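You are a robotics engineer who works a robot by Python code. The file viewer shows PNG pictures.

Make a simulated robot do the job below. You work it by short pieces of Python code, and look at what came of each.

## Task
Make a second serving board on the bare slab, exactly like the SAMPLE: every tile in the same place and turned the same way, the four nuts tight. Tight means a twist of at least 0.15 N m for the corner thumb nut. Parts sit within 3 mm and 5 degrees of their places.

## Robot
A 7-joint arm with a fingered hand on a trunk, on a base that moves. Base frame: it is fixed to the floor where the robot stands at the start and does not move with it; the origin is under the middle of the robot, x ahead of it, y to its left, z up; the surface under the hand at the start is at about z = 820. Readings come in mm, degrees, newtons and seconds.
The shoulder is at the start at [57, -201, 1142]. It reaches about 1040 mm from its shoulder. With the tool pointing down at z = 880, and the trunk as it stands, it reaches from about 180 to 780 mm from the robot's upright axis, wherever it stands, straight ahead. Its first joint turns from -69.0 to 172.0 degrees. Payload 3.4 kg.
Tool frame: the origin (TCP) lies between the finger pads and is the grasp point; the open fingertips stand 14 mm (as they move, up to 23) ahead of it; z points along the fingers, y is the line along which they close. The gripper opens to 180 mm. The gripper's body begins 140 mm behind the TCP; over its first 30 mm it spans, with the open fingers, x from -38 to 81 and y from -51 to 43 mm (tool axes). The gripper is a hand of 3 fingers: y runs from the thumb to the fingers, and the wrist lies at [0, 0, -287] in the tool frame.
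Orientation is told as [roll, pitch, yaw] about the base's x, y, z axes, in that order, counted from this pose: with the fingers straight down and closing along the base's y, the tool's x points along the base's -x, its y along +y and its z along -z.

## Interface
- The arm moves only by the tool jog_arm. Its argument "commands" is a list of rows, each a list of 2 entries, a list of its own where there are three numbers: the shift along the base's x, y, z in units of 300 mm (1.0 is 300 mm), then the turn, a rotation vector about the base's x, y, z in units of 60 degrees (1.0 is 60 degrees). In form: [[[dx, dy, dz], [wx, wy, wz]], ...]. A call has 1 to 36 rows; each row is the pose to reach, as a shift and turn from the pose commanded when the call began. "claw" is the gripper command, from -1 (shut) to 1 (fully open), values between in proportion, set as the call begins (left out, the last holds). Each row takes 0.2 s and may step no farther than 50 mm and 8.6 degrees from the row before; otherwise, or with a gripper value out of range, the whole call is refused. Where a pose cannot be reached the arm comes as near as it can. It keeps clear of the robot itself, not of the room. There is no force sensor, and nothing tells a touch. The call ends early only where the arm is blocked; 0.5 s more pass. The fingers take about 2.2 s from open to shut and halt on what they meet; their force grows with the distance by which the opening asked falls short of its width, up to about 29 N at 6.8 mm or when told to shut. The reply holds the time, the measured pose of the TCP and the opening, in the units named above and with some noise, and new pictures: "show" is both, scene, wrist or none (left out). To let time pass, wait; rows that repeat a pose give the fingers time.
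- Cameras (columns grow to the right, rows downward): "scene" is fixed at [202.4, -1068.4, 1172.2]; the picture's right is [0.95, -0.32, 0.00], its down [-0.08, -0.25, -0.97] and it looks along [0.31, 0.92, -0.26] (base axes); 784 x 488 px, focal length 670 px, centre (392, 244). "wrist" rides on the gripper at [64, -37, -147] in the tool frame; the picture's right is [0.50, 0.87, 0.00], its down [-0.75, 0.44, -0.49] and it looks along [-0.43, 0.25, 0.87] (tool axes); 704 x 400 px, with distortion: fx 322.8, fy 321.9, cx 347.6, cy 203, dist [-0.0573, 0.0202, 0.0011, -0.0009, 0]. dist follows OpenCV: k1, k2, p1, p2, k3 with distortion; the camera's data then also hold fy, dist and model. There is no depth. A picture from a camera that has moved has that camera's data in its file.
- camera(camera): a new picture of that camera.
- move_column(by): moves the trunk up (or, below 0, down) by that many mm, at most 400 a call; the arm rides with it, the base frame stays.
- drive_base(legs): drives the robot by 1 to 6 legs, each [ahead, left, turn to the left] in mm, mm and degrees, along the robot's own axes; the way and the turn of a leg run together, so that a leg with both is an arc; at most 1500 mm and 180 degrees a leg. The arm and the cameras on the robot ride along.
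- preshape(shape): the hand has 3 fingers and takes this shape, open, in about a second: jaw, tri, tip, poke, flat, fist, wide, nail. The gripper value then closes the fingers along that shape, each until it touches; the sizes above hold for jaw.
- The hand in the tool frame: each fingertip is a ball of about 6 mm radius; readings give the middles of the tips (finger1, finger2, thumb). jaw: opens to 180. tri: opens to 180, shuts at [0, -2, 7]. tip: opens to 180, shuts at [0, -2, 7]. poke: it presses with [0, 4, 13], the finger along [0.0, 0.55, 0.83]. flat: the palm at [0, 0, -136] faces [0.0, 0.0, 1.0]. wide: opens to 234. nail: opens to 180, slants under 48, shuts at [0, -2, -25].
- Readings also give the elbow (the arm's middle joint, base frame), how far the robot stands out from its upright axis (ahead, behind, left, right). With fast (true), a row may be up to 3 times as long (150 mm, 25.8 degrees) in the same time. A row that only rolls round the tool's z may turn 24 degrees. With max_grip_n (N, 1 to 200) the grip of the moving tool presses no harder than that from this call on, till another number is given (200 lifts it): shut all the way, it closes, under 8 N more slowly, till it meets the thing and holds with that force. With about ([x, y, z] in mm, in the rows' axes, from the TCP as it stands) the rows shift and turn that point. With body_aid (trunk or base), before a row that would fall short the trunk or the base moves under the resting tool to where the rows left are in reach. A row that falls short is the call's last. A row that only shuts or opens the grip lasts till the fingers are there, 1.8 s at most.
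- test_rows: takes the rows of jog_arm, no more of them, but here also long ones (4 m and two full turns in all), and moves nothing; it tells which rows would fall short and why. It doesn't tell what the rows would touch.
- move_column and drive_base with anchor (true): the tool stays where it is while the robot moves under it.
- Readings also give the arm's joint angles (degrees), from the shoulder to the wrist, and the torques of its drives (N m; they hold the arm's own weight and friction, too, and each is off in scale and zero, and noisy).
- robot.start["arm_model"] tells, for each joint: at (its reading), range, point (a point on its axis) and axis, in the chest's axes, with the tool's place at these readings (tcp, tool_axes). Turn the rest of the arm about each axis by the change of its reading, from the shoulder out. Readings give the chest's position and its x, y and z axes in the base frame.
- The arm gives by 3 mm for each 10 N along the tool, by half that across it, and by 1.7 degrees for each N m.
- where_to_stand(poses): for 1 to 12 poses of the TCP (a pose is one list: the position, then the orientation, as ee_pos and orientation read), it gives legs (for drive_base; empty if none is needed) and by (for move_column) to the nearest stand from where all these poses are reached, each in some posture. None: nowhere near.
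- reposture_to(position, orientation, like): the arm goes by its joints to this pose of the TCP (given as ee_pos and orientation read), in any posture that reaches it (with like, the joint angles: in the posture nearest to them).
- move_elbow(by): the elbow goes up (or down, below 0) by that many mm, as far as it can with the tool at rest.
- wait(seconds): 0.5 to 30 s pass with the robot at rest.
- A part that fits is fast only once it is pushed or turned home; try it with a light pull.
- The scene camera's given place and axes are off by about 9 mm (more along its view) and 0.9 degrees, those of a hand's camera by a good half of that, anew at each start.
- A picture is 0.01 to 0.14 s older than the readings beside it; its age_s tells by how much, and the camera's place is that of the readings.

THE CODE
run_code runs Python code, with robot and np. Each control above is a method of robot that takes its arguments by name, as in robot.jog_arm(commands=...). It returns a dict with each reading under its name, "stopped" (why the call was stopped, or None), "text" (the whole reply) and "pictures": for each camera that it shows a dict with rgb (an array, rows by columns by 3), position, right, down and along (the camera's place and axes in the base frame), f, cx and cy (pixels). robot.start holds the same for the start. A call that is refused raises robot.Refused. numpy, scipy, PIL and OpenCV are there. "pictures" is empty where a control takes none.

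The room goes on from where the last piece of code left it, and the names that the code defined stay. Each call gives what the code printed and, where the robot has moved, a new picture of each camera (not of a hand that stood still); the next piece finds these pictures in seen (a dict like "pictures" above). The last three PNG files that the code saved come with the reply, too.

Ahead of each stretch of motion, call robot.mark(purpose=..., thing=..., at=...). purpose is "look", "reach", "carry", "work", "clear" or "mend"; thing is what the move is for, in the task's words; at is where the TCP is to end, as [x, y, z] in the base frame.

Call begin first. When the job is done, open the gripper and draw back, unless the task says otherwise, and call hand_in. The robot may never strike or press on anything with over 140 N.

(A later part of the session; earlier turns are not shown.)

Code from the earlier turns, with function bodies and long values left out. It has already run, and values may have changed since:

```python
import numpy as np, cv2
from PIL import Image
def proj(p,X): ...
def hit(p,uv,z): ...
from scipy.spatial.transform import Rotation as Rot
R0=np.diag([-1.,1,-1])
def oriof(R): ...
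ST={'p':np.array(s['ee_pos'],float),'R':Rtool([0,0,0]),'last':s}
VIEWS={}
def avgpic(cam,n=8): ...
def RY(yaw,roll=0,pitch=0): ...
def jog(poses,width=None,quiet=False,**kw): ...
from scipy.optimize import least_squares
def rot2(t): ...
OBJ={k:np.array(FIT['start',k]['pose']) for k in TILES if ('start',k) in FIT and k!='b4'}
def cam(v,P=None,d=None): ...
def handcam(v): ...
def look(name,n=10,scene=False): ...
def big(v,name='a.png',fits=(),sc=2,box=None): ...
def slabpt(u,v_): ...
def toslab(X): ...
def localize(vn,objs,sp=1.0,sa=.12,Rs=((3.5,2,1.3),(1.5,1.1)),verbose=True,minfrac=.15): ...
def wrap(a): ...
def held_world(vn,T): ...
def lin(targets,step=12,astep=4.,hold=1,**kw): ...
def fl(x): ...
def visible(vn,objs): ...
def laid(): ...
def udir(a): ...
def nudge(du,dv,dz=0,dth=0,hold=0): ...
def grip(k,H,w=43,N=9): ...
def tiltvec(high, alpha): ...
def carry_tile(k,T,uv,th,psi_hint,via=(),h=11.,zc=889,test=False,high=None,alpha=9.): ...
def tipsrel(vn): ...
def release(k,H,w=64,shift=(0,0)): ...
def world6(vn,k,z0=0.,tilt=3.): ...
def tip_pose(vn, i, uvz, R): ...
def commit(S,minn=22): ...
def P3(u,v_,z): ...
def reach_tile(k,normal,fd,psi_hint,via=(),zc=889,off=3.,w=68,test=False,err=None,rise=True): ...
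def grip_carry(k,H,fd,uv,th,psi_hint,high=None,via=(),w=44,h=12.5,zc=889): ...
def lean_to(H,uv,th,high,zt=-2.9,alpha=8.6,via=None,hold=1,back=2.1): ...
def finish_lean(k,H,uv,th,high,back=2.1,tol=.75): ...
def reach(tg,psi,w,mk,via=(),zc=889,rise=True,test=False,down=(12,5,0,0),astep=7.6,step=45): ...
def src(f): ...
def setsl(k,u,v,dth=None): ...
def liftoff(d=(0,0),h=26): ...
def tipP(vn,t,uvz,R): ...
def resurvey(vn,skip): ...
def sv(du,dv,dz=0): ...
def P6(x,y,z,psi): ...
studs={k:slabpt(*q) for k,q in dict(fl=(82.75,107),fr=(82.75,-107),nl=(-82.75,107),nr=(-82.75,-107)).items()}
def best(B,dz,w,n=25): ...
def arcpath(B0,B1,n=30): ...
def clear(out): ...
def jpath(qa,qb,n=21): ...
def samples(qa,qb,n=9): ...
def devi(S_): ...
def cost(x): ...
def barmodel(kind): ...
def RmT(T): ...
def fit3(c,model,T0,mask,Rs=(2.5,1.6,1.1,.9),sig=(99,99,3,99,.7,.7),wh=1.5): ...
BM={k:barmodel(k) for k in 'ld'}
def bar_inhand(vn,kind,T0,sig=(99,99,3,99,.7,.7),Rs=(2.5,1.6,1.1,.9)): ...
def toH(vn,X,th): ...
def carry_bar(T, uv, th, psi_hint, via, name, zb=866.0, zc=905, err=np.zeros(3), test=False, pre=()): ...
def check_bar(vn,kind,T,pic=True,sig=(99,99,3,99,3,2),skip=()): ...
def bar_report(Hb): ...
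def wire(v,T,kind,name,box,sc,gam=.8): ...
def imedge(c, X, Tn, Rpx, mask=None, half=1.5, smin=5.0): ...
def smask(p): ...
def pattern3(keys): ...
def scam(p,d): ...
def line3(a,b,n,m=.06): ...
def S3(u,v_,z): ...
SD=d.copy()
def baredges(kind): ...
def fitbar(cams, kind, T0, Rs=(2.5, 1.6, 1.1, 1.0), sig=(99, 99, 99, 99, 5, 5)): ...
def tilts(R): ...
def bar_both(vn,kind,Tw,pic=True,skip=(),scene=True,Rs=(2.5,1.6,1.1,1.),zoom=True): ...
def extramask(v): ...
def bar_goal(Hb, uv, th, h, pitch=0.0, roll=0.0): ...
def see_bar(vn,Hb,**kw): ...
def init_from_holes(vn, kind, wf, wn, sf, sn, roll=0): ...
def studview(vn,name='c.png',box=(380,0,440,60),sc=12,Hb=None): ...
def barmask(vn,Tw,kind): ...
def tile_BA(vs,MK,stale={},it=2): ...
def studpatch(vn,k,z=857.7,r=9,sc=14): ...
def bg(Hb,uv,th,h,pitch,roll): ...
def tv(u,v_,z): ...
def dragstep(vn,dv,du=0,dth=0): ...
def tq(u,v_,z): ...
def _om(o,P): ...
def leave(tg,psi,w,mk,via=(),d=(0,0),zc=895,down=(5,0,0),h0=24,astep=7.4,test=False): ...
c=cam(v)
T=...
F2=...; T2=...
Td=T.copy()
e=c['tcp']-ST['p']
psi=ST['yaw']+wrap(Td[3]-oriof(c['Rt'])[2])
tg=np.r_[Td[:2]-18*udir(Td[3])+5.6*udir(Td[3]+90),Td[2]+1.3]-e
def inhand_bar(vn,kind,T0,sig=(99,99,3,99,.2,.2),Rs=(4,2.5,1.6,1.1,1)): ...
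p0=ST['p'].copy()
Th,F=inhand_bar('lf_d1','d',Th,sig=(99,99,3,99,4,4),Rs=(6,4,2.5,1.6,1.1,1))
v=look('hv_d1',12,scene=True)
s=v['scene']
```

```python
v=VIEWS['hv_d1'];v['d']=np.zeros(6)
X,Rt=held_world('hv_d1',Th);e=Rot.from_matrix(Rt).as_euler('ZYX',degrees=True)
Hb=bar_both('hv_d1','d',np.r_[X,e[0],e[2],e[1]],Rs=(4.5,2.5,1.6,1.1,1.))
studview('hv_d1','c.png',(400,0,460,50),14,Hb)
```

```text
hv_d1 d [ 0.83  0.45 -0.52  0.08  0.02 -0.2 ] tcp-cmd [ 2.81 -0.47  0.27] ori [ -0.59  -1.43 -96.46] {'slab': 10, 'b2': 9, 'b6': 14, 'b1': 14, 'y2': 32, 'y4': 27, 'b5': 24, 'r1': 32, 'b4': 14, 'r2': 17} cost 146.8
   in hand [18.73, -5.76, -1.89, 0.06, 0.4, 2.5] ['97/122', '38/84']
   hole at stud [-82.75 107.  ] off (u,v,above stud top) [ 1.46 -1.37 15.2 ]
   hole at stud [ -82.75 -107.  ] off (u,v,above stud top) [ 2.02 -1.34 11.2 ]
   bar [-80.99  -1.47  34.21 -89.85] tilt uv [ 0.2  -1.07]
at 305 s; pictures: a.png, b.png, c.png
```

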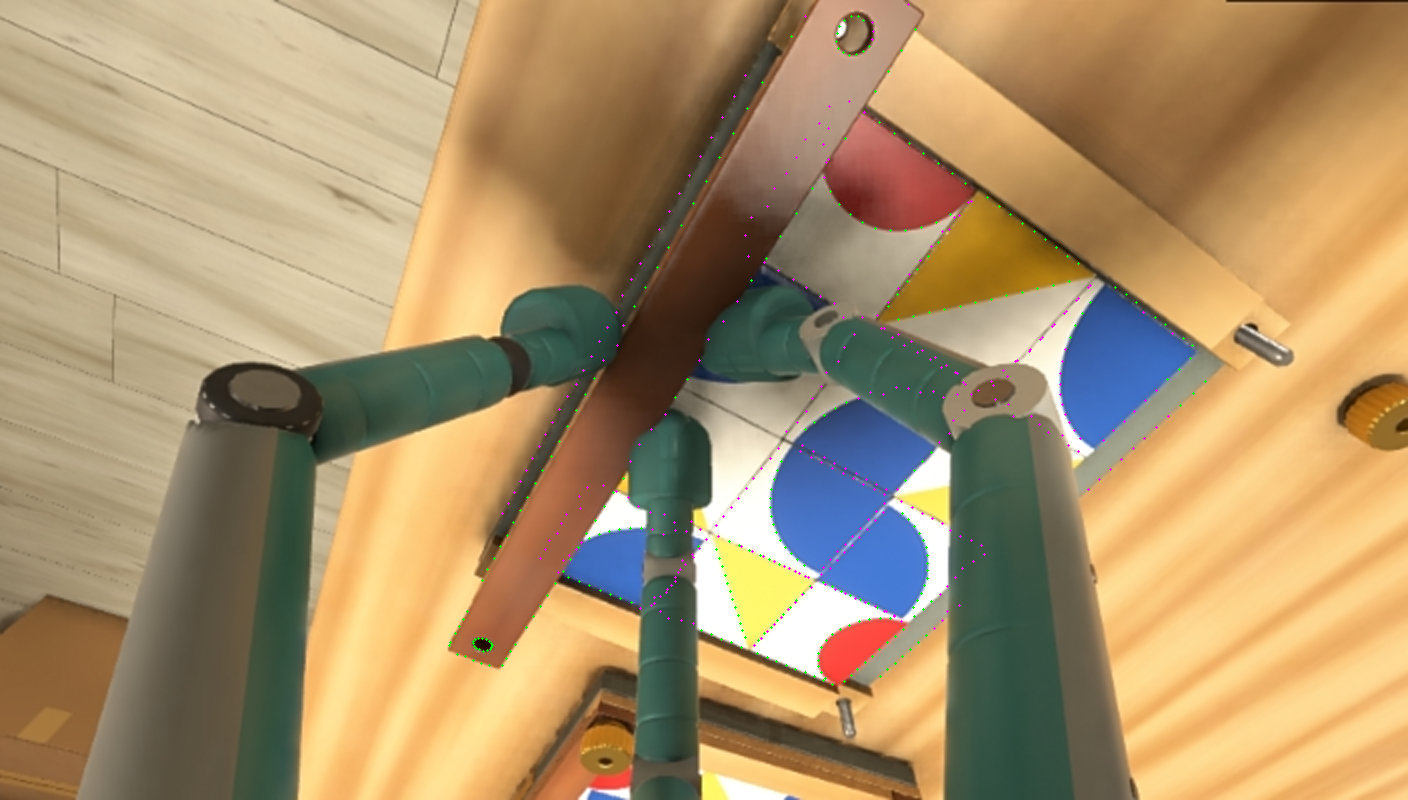

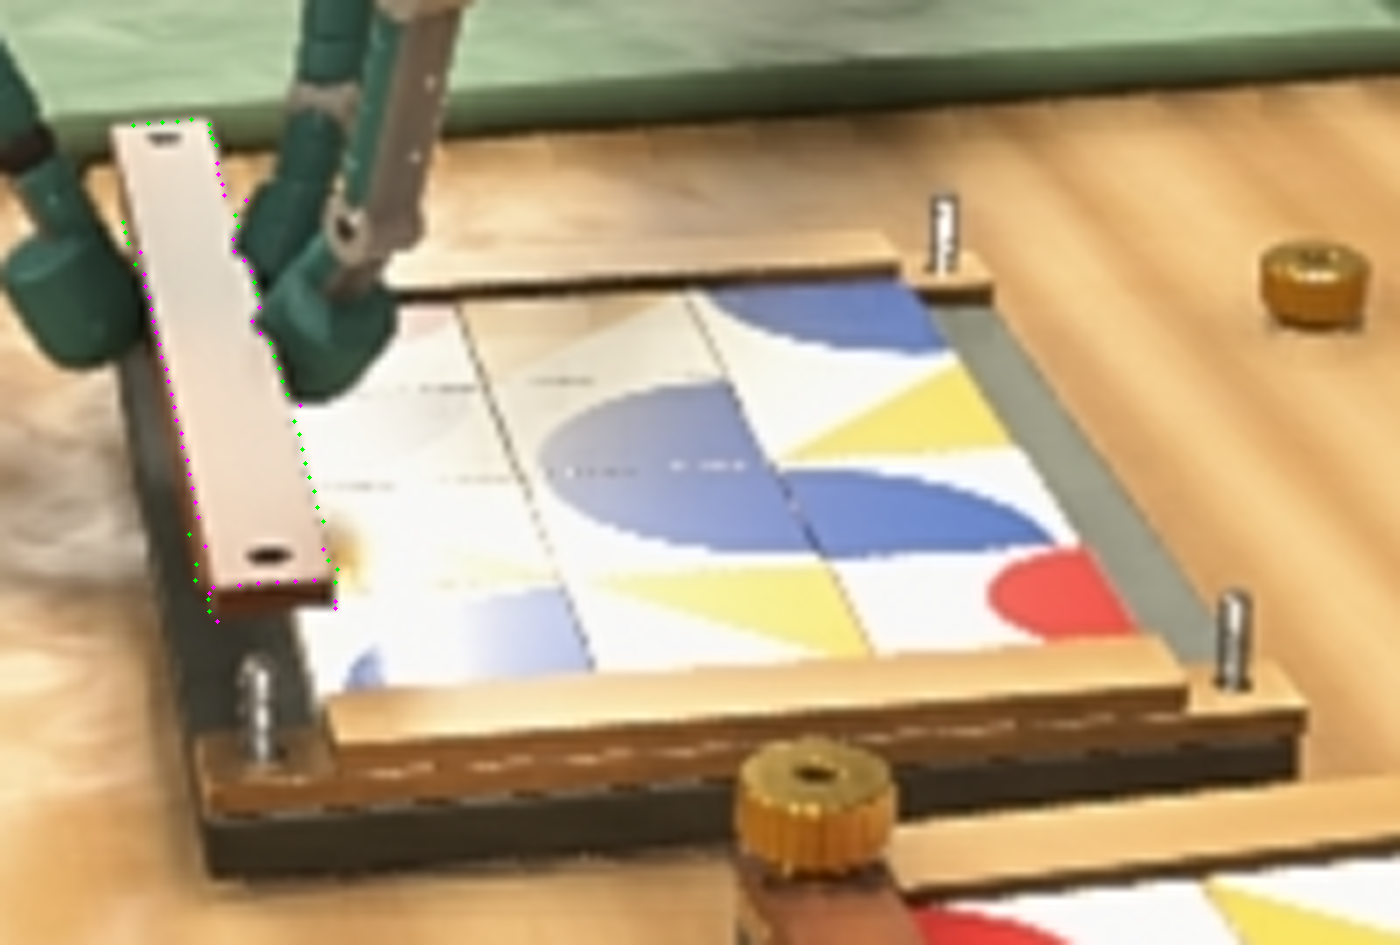

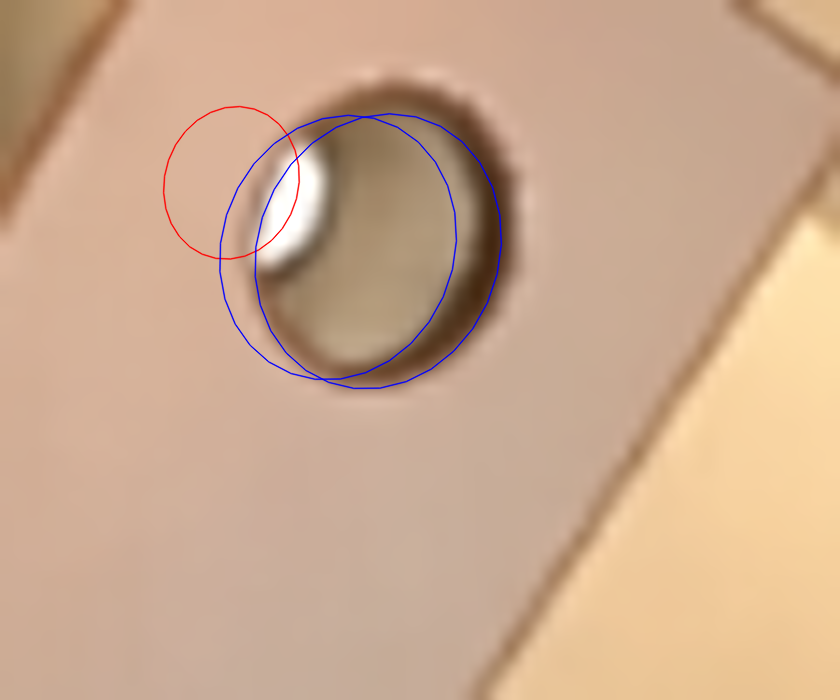

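```python
studview('hv_d1','a.png',(610,150,660,195),16,Hb)
studview('hv_d1','b.png',(405,340,445,380),16,Hb)
def scenestud(vn,Hb,name='c.png',box=(295,310,345,365),sc=18):
    v=VIEWS[vn];c=scam(v['scene'],SD);x0,y0,x1,y1=box
    im=cv2.resize(np.clip(v['scene']['rgb'][y0:y1,x0:x1],0,255).astype(np.uint8),None,fx=sc,fy=sc,interpolation=cv2.INTER_CUBIC)
    t=np.linspace(0,6.283,30);C=np.c_[np.cos(t),np.sin(t),0*t]
    def dr(P,col): u=(proj(c,P)-[x0,y0]+.5)*sc-.5;cv2.polylines(im,[(u*16).astype(np.int32)],False,col,1,cv2.LINE_AA,4)
    for k,q in studs.items(): dr(np.r_[q,857.7]+2.2*C,(255,0,0));dr(np.r_[q,841]+3*C,(255,0,0));dr(np.array([np.r_[q,841],np.r_[q,880]]),(255,0,0))
    if Hb:
        X,Rt=held_world(vn,Hb['T'])
        for s in(-1,1):
            dr(X+(np.array([s*107,0,0])+3.5*C)@Rt.T,(0,0,255))
        dr(X+np.array([[117,-10,0],[117,10,0],[117,10,-6],[117,-10,-6],[117,-10,0],[-117,-10,0],[-117,10,0],[117,10,0]])@Rt.T,(0,200,0))
    Image.fromarray(im).save(name)
scenestud('hv_d1',Hb)
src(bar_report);print(BM['d'] if isinstance(BM,dict) else None)
```

```text
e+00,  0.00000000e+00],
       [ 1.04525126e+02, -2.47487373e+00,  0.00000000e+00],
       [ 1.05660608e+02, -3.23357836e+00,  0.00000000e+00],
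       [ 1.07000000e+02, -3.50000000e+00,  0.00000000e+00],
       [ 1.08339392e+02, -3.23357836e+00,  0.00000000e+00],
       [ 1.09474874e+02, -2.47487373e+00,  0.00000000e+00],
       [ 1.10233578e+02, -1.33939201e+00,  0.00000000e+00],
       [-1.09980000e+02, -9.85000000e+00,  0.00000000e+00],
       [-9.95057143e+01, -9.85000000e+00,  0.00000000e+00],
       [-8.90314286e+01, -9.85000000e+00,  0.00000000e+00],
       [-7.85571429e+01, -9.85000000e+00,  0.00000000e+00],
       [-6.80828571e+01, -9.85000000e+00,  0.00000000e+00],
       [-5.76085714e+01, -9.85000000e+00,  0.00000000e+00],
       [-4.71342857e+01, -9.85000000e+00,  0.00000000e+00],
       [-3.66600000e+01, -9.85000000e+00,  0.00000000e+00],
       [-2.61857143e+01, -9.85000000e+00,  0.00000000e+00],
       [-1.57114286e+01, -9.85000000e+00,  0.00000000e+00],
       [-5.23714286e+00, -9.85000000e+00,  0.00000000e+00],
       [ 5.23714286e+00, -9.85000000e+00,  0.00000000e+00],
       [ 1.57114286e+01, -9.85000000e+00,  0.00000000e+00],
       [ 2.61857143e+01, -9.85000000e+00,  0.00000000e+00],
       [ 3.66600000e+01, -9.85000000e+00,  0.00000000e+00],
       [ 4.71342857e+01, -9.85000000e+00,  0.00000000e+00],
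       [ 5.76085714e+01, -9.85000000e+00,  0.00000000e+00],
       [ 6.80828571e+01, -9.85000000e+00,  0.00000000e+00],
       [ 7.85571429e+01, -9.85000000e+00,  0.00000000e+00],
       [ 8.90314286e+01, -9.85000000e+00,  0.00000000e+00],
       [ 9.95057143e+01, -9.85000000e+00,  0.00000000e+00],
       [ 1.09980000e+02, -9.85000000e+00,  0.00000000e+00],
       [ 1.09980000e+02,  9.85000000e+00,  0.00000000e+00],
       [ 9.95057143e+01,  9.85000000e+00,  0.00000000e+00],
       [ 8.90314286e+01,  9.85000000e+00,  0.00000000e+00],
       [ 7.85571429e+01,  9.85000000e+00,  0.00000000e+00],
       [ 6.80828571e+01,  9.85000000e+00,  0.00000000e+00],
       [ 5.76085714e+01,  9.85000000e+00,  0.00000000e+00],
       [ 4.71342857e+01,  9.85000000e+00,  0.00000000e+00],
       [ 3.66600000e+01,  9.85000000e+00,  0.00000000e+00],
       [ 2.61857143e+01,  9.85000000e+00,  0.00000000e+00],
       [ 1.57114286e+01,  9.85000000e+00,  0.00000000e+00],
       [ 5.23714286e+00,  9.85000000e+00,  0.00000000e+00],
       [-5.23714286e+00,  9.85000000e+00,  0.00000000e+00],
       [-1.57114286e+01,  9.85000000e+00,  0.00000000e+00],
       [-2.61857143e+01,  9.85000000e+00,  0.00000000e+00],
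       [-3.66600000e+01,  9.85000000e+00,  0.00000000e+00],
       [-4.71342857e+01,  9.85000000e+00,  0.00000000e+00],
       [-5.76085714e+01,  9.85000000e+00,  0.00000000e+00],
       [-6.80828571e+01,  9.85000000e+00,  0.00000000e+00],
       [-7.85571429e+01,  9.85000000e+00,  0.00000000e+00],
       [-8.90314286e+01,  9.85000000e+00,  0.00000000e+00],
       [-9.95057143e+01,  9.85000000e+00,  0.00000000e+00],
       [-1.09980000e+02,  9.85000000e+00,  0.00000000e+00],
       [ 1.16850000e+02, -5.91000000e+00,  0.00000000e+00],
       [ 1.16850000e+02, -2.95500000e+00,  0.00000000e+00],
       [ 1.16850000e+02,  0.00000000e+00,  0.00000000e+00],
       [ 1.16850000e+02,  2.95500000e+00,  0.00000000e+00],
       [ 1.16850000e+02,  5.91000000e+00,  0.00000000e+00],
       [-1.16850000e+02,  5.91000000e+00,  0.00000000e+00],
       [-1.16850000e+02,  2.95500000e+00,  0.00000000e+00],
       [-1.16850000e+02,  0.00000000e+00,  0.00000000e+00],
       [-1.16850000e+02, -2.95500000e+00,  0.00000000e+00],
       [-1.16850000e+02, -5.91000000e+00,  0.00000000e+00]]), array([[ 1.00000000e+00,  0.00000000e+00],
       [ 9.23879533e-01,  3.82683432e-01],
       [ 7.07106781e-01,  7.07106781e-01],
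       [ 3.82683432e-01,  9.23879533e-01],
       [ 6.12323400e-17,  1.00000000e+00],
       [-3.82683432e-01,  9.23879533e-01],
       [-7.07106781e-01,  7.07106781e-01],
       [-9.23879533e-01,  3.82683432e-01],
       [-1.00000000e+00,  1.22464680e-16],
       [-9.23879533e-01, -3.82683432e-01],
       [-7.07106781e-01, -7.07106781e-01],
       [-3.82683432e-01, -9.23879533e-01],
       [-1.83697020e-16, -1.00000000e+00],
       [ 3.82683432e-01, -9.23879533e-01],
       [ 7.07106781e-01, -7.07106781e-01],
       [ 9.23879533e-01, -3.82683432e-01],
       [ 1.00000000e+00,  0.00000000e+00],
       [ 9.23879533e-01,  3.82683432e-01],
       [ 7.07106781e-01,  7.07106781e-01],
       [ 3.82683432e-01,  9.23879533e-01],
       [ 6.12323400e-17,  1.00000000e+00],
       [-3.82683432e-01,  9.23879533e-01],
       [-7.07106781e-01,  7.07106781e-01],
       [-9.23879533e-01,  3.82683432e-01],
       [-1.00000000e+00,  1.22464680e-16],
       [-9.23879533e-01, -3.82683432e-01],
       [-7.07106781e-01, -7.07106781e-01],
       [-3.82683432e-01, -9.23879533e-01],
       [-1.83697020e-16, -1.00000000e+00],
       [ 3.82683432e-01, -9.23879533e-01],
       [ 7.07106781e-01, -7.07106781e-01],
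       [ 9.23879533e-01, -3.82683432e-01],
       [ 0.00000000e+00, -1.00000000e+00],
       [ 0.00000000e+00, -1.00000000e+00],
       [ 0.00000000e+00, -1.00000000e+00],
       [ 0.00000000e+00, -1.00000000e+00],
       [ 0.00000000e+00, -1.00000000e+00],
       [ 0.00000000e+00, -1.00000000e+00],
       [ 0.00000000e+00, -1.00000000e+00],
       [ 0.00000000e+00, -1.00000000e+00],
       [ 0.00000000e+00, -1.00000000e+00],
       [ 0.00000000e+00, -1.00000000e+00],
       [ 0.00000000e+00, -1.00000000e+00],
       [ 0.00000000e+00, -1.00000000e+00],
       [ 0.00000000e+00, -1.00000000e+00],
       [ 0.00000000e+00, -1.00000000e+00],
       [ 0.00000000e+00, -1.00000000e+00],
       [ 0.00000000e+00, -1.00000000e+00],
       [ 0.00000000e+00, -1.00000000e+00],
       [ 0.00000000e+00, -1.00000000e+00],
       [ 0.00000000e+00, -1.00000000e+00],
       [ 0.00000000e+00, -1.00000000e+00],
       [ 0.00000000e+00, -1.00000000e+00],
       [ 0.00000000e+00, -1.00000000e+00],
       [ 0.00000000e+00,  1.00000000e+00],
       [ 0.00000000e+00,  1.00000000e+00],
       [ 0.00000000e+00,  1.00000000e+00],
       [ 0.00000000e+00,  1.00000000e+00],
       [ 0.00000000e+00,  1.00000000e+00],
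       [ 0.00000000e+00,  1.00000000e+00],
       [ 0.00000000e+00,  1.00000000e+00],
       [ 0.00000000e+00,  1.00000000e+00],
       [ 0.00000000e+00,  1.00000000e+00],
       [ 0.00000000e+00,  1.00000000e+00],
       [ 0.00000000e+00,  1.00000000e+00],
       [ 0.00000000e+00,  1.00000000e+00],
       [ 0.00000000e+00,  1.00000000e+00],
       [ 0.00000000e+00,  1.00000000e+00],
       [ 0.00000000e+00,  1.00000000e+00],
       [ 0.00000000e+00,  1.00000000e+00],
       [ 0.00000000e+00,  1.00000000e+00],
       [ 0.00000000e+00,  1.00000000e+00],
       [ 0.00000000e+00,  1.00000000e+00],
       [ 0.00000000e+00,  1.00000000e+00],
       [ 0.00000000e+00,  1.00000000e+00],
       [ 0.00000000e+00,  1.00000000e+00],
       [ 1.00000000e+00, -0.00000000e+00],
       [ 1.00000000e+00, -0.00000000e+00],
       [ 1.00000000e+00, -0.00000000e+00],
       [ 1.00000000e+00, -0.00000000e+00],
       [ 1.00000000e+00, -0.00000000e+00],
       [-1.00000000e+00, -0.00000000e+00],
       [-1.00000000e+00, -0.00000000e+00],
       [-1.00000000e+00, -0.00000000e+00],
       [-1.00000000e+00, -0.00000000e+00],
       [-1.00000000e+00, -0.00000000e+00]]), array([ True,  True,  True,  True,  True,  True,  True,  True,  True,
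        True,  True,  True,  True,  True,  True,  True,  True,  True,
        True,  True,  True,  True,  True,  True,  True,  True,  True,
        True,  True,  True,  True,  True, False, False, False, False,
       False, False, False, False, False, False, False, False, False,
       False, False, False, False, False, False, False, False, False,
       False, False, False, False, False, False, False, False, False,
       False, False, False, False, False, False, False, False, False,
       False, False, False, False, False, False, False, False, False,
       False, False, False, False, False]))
at 305 s; pictures: a.png, b.png, c.png
```

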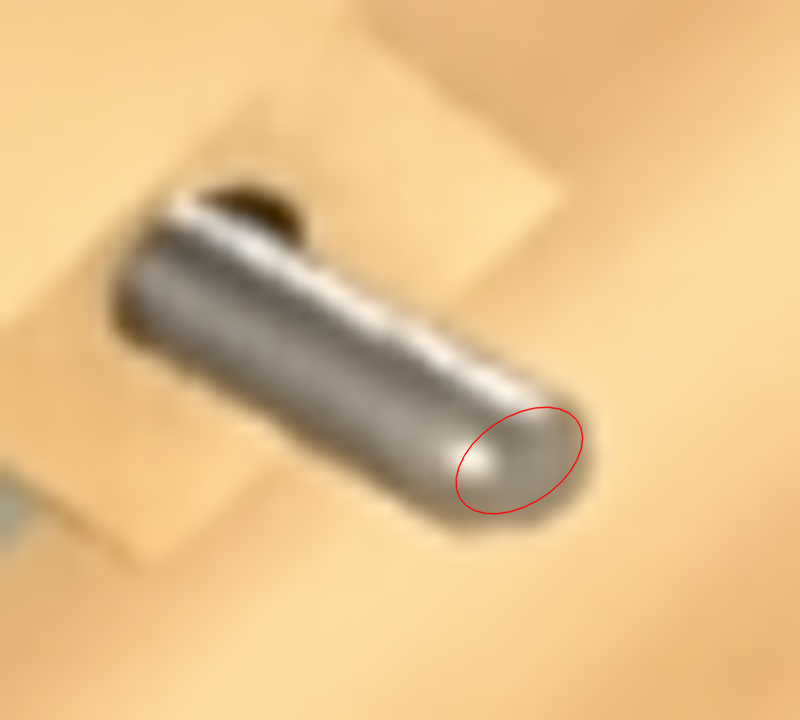

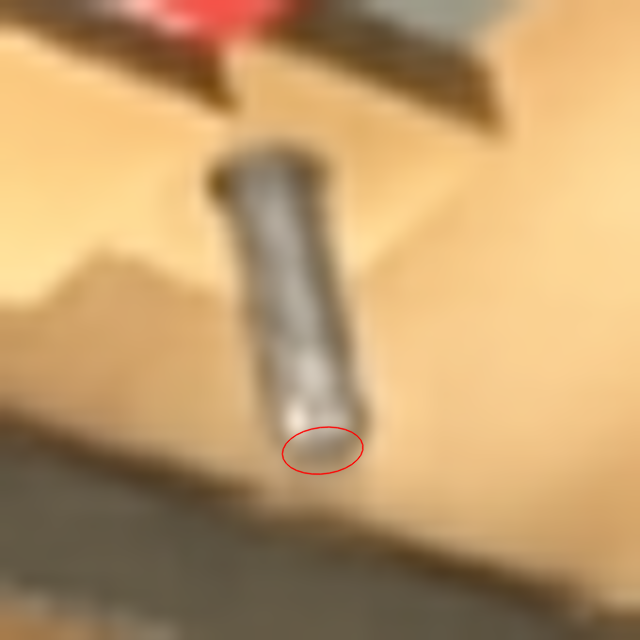

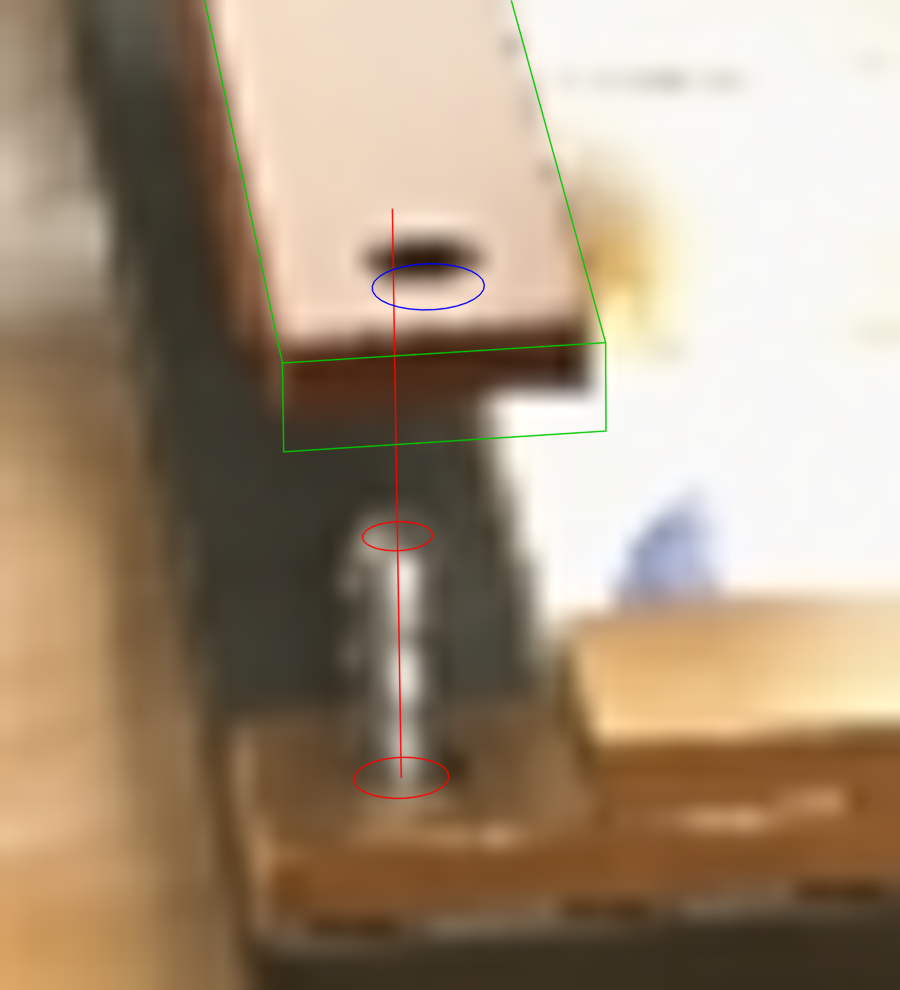

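```python
T0=init_from_holes('hv_d1','d',(427.0,16.4),(241,322),(302.8,264.2),(318.0,323.9),0);print(T0.round(2))
Hb=bar_both('hv_d1','d',T0,Rs=(1.6,1.1,1.),pic=False)
studview('hv_d1','a.png',(400,0,460,50),14,Hb)
studview('hv_d1','b.png',(215,295,270,340),14,Hb)
scenestud('hv_d1',Hb)
```

```text
[ 370.3 -169.5  878.9] [ 346.7 -381.1  876.4] 212.9 [array([-0.6, -0.4]), array([ 0.2, -0. ])] [array([-0., -0.]), array([ 0., -0.])]
[ 3.5853e+02 -2.7532e+02  8.7767e+02 -9.6370e+01  0.0000e+00  6.6000e-01]
hv_d1 d [ 0.83  0.45 -0.52  0.08  0.02 -0.2 ] tcp-cmd [ 2.81 -0.47  0.27] ori [ -0.59  -1.43 -96.46] {'slab': 10, 'b2': 9, 'b6': 14, 'b1': 14, 'y2': 32, 'y4': 27, 'b5': 24, 'r1': 32, 'b4': 14, 'r2': 17} cost 146.8
   in hand [17.96, -5.87, -1.63, 0.05, 0.84, 2.32] ['92/119', '39/75']
   hole at stud [-82.75 107.  ] off (u,v,above stud top) [ 1.43 -0.62 15.12]
   hole at stud [ -82.75 -107.  ] off (u,v,above stud top) [ 1.93 -0.59 11.79]
   bar [-81.1   -0.7   34.46 -89.87] tilt uv [-0.25 -0.89]
at 305 s; pictures: a.png, b.png, c.png
```

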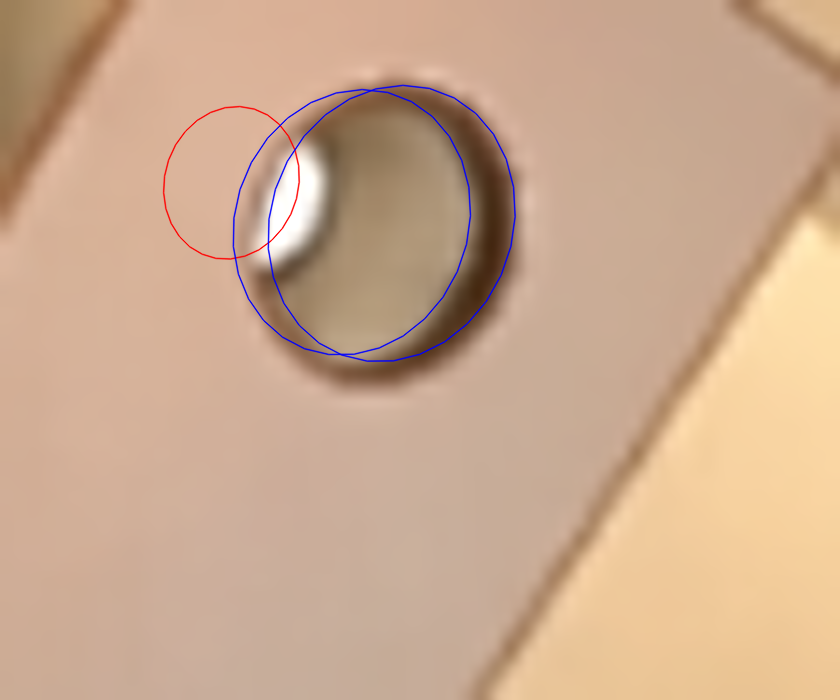

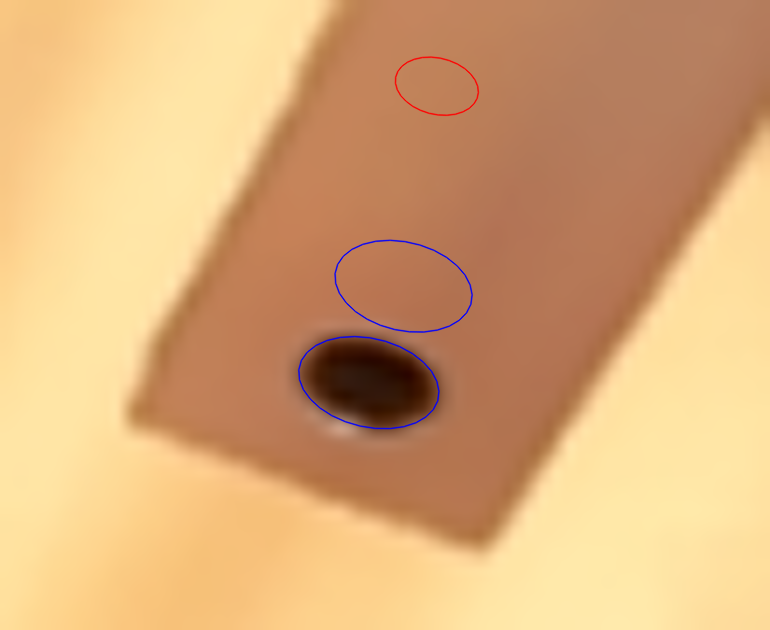

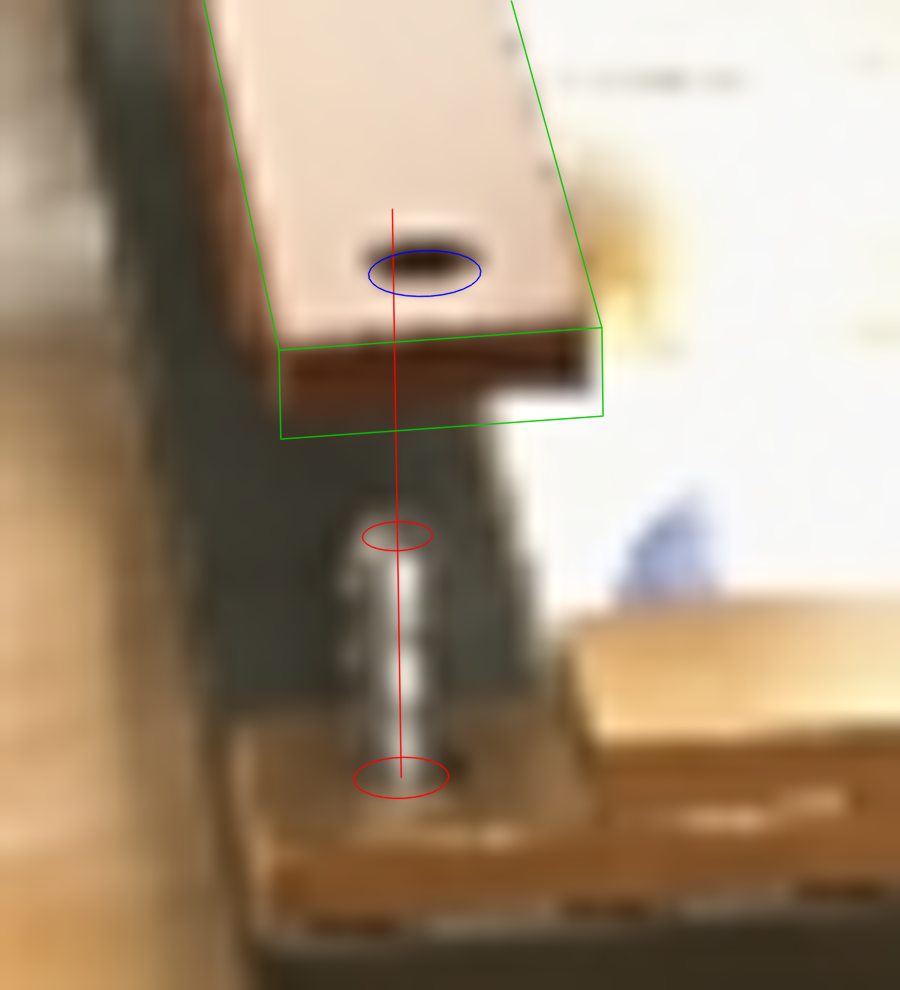

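```python
g=bg(Hb,(-82.65,0.1),-90,2.2,0.15,0);print(g[0]-ST['p'])
r=lin([g],step=7,hold=1)
Hb=see_bar('hv_d1b',Hb,pic=False,Rs=(1.6,1.1,1.))
studview('hv_d1b','a.png',(400,0,460,50),14,Hb)
scenestud('hv_d1b',Hb)
```

```text
[ -1.40950032   0.94778984 -11.51189312]
t 306.1 ee [363.5, -256.8, 868.0] ori [-0.7, -2.0, -96.2] err [1.2 0.1 1.2] w 27.5 stop None
   tips [[13.7, 7.9, 6.6], [-14.2, 8.9, 5.6], [0.6, -19.9, 7.3]] q [106.5, 99.4, 76.6, 112.4, -89.9, -92.9, -117.4] tau [-11.13, -2.2, -10.81, 1.39, -0.59, 0.34, 0.0]
hv_d1b d [-0.01  1.12 -0.29  0.13  0.03 -0.18] tcp-cmd [1.03 1.25 0.88] ori [ -0.75  -1.87 -96.42] {'slab': 11, 'b2': 9, 'b6': 14, 'b1': 14, 'y2': 32, 'y4': 26, 'b5': 15, 'r1': 32, 'b3': 11, 'b4': 19, 'r2': 22} cost 146.0
   in hand [18.89, -5.91, -1.27, 0.14, 0.75, 2.89] ['94/122', '30/78']
   hole at stud [-82.75 107.  ] off (u,v,above stud top) [-2.31  0.76  4.99]
   hole at stud [ -82.75 -107.  ] off (u,v,above stud top) [-1.38  0.79  1.2 ]
   bar [-84.6    0.67  24.1  -89.75] tilt uv [ 0.01 -1.01]
at 306 s; pictures: scene, wrist, a.png, c.png
```

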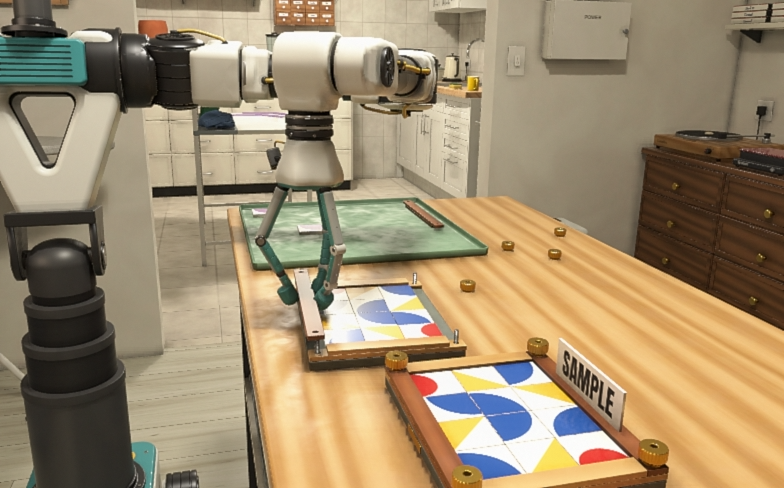

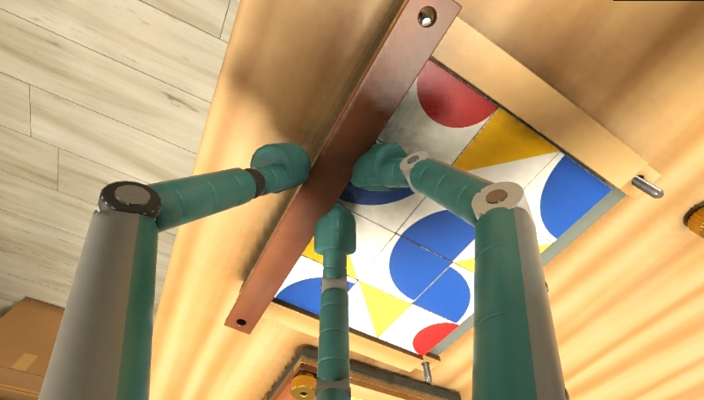

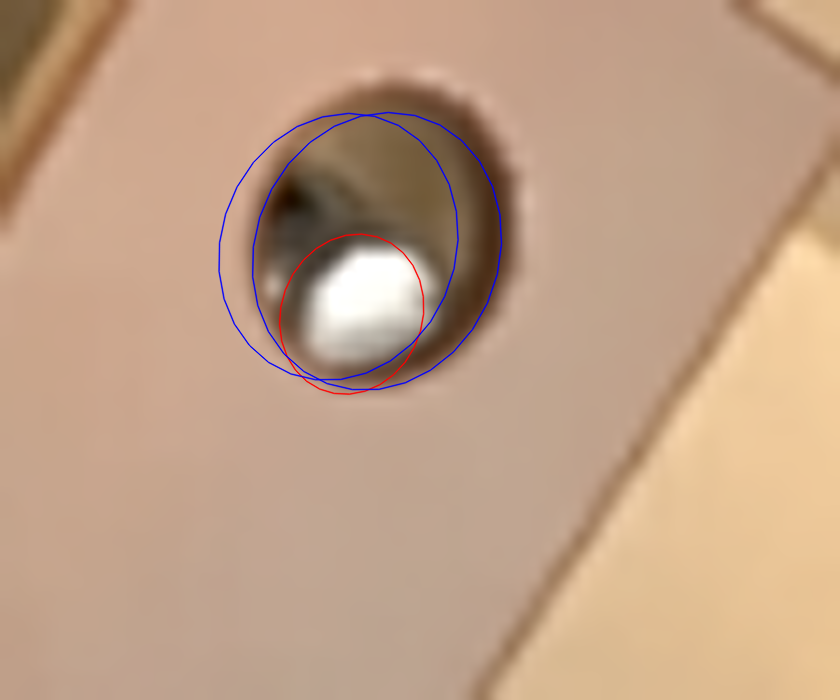

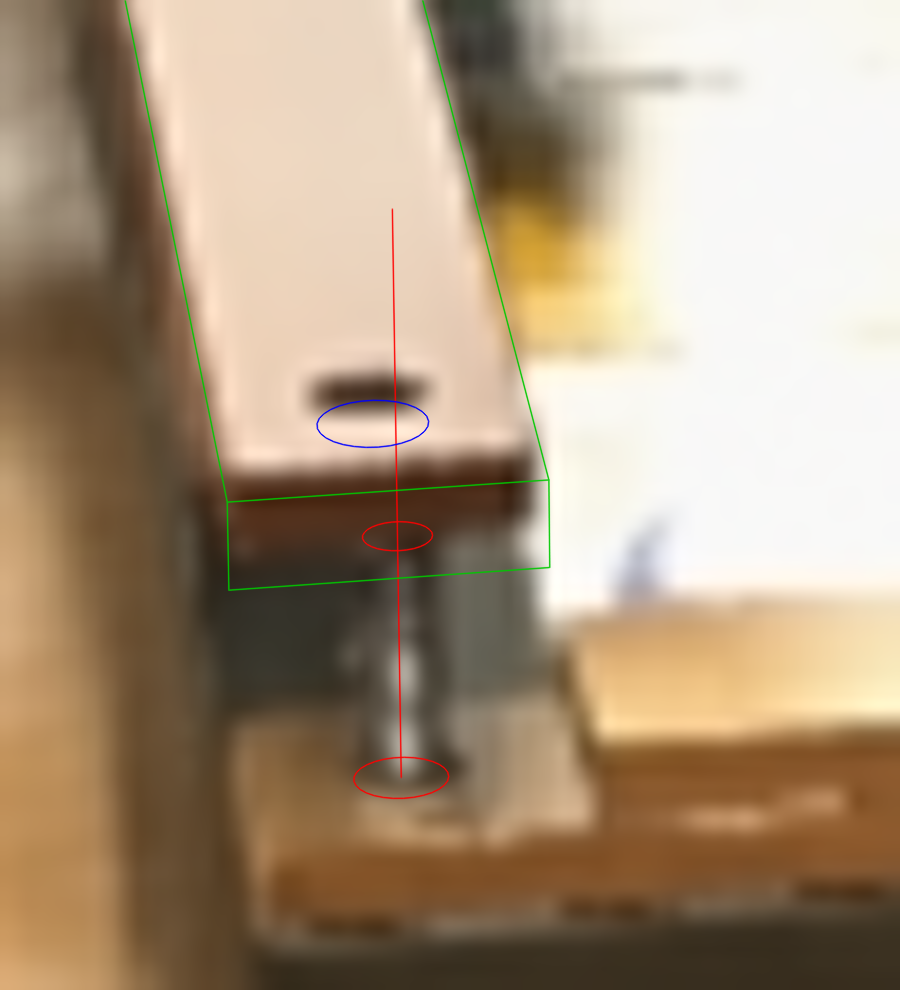

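```python
def holefit(obs,T0,a=107.):
    # obs: list of (view, 'w'|'s', end(-1 left,+1 right), pixel); in-hand pose from hole centres on the top face
    T0=np.array(T0,float)
    def res(p):
        T=T0.copy();T[[0,1,2,3,5]]=p;o=[]
        for vn,cm,s,px in obs:
            X,Rt=held_world(vn,T);c=cam(VIEWS[vn]) if cm=='w' else scam(VIEWS[vn]['scene'],SD)
            o.append((proj(c,(X+Rt@[s*a,0,0])[None])[0]-px)*(1 if cm=='w' else .7))
        return np.concatenate(o)
    r=least_squares(res,T0[[0,1,2,3,5]]);T=T0.copy();T[[0,1,2,3,5]]=r.x;print('T',T.round(2).tolist(),'res',r.fun.round(2).tolist());return T
def holeoff(vn,T,su=-1):
    X,Rt=held_world(vn,T);out=[]
    for s in(-1,1):
        P=X+Rt@[s*107,0,-6];q=toslab(P[:2]) if False else rot2(-OBJ['slab'][2])@(P[:2]-OBJ['slab'][:2])
        out.append(np.r_[q[0]-su*82.75,abs(q[1])*np.sign(q[1])-107*np.sign(q[1]),P[2]-857.7])
    print('hole - stud (u,v,h):',[o.round(2).tolist() for o in out]);return out
obs=[('hv_d1','w',-1,(427.0,16.4)),('hv_d1','w',1,(240.8,322.0)),('hv_d1','s',1,(318.0,323.9)),('hv_d1','s',-1,(302.8,264.2)),('hv_d1b','s',1,(315.05,331.3))]
Td=holefit(obs,[17.96,-5.87,-1.63,0.05,0.8,2.32])
holeoff('hv_d1',Td);holeoff('hv_d1b',Td)
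c=cam(VIEWS['hv_d1b']);S=hit(c,np.array([[400+372/14-.5,305/14-.5]]),857.7);print(S,rot2(-OBJ['slab'][2])@(np.ravel(S)[:2]-studs['nl']))
```

```text
T [18.16, -5.82, -1.72, 0.03, 0.8, 2.11] res [0.08, -0.22, -0.16, 0.39, 0.09, 0.43, 0.3, 0.07, 0.0, 0.49]
hole - stud (u,v,h): [[1.51, -0.83, 14.93], [1.94, -0.82, 12.39]]
hole - stud (u,v,h): [[-2.04, 1.4, 3.35], [-1.48, 1.41, 2.49]]
[[ 369.73762801 -167.900667    857.7       ]] [0.3738644  0.53476112]
at 306 s; pictures: none, as the robot has not moved
```

```python
r=nudge(2.2,-1.1,-1.6,dth=-0.22,hold=1)
def seeheld(vn,T,prev,su=-1,wbox=(400,0,460,50),sbox=(295,310,345,365),skip=()):
    v=look(vn,12,scene=True);v['d']=VIEWS[prev]['d']*np.r_[0,0,0,1,1,1];v['mask0']=v['mask'].copy()
    X,R=held_world(vn,T);C=np.array([[x,y,z] for x in(-118,118) for y in(-11.5,11.5) for z in(0,-12)])@R.T+X
    m=v['mask0'].astype(np.uint8);cv2.fillConvexPoly(m,cv2.convexHull(proj(cam(v),C).astype(np.int32)),1);v['mask']=(m>0)|extramask(v)
    for it in range(2): localize(vn,['slab']+[k for k in visible(vn,laid()) if k not in skip],verbose=it==1)
    v['mask']=v['mask0'];H=dict(T=T,vn=vn,kind='d');o=holeoff(vn,T,su)
    studview(vn,'a.png',wbox,14,H);scenestud(vn,H,'c.png',sbox);return H,o
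Hb,o=seeheld('hv_d1c',Td,'hv_d1b')
```

```text
t 307.0 ee [366.1, -257.6, 866.8] ori [-0.8, -1.9, -96.7] err [1.8 0.7 1.6] w 27.5 stop None
   tips [[13.7, 7.9, 6.6], [-14.2, 8.9, 5.6], [0.6, -19.9, 7.3]] q [106.6, 99.3, 76.7, 111.9, -89.9, -92.7, -116.3] tau [-10.78, -1.71, -10.8, 0.49, -0.81, 0.29, 0.08]
hv_d1c d [-0.12  0.59 -0.25  0.17 -0.02 -0.1 ] tcp-cmd [1.55 1.2  1.31] ori [ -0.83  -1.79 -96.79] {'slab': 11, 'b2': 9, 'b6': 14, 'b1': 14, 'y2': 32, 'y4': 26, 'b5': 15, 'r1': 32, 'b3': 11, 'b4': 17, 'r2': 20} cost 112.1
hole - stud (u,v,h): [[1.26, 0.36, 2.32], [0.41, 0.36, 1.13]]
at 307 s; pictures: scene, wrist, a.png, c.png
```

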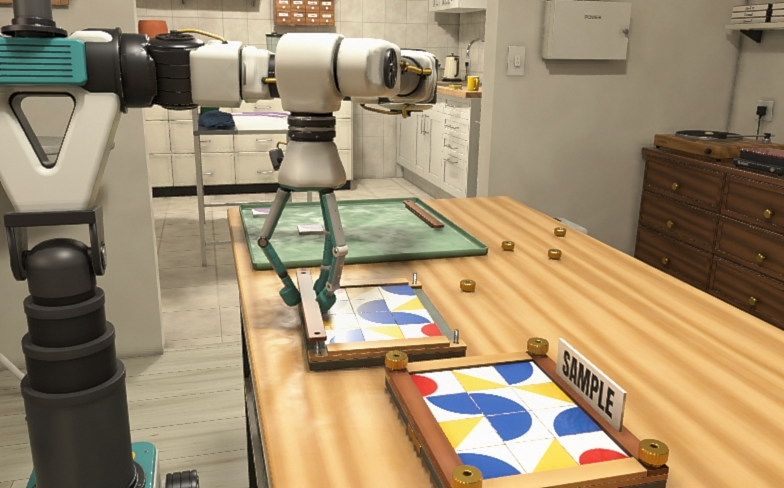

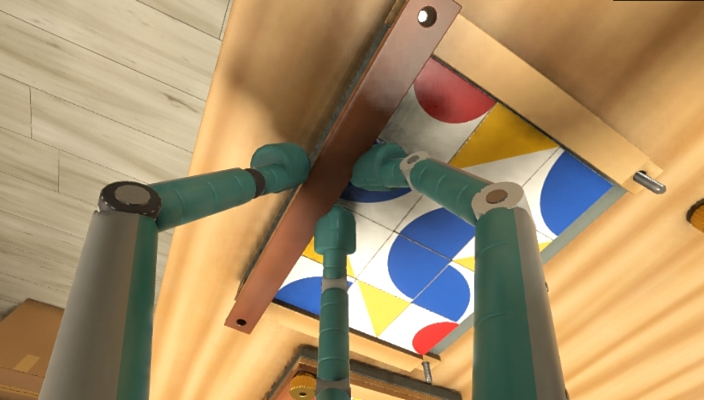

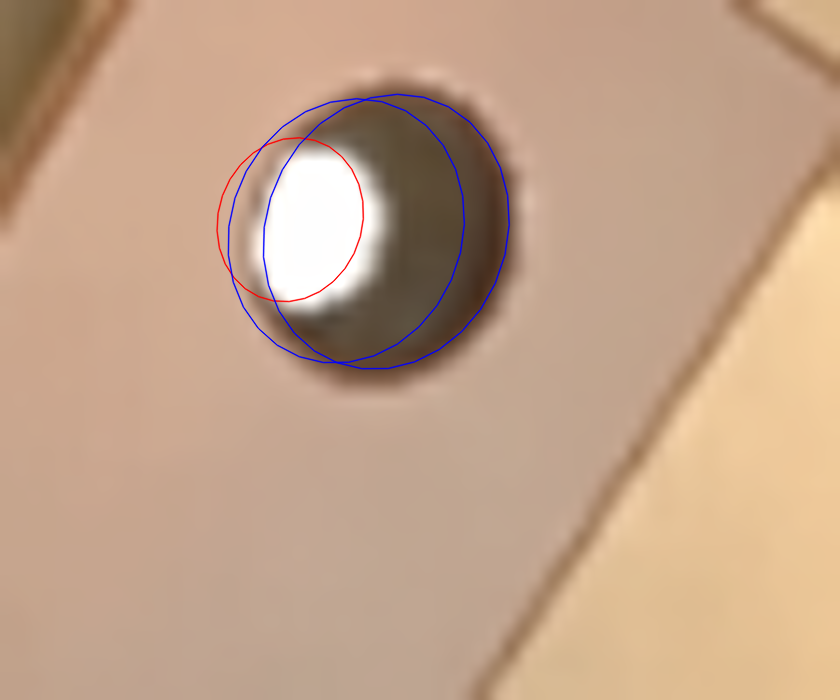

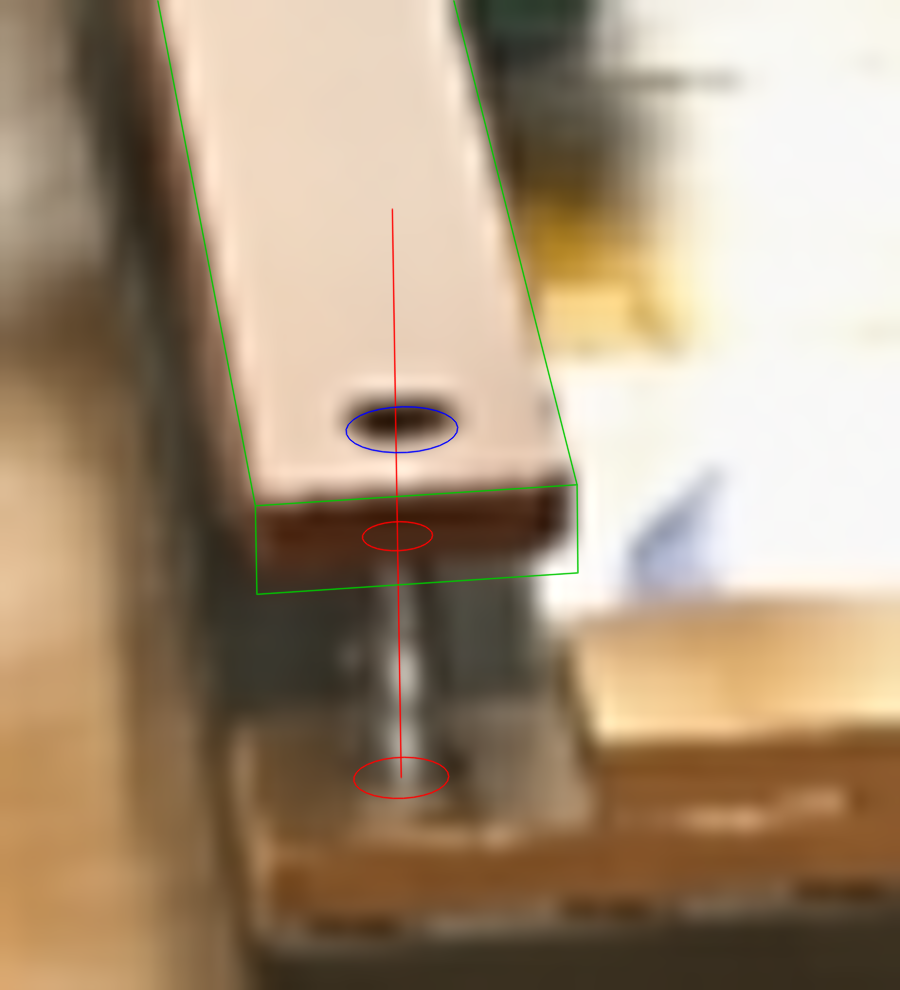

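```python
p=ST['p'].copy();R=ST['R']
r=jog([(p+sv(-.25,-.1,-2),R),(p+sv(-.35,-.2,-4.5),R),(p+sv(-.35,-.2,-7),R),(p+sv(-.35,-.2,-7),R)])
Hb,o=seeheld('hv_d1d',Td,'hv_d1c')
```

```text
t 308.0 ee [364.0, -258.9, 858.7] ori [-0.8, -1.9, -96.7] err [ 0.  -0.5  0.5] w 26.4 stop None
   tips [[12.6, 9.3, 5.8], [-12.8, 9.5, 6.0], [0.6, -19.9, 7.3]] q [107.2, 99.5, 77.1, 112.0, -89.4, -91.8, -116.5] tau [-10.46, -1.61, -11.05, 1.8, -0.62, 0.32, -0.03]
hv_d1d d [ 0.46  1.4   0.97  0.12  0.01 -0.18] tcp-cmd [0.43 0.87 1.59] ori [ -0.81  -1.8  -96.86] {'slab': 11, 'b2': 9, 'b6': 15, 'b1': 14, 'y2': 33, 'y4': 26, 'b5': 10, 'r1': 32, 'y3': 9, 'b3': 10, 'b4': 20, 'r2': 21} cost 149.6
hole - stud (u,v,h): [[-0.06, -0.29, -4.42], [-1.17, -0.29, -5.57]]
at 308 s; pictures: scene, wrist, a.png, c.png
```

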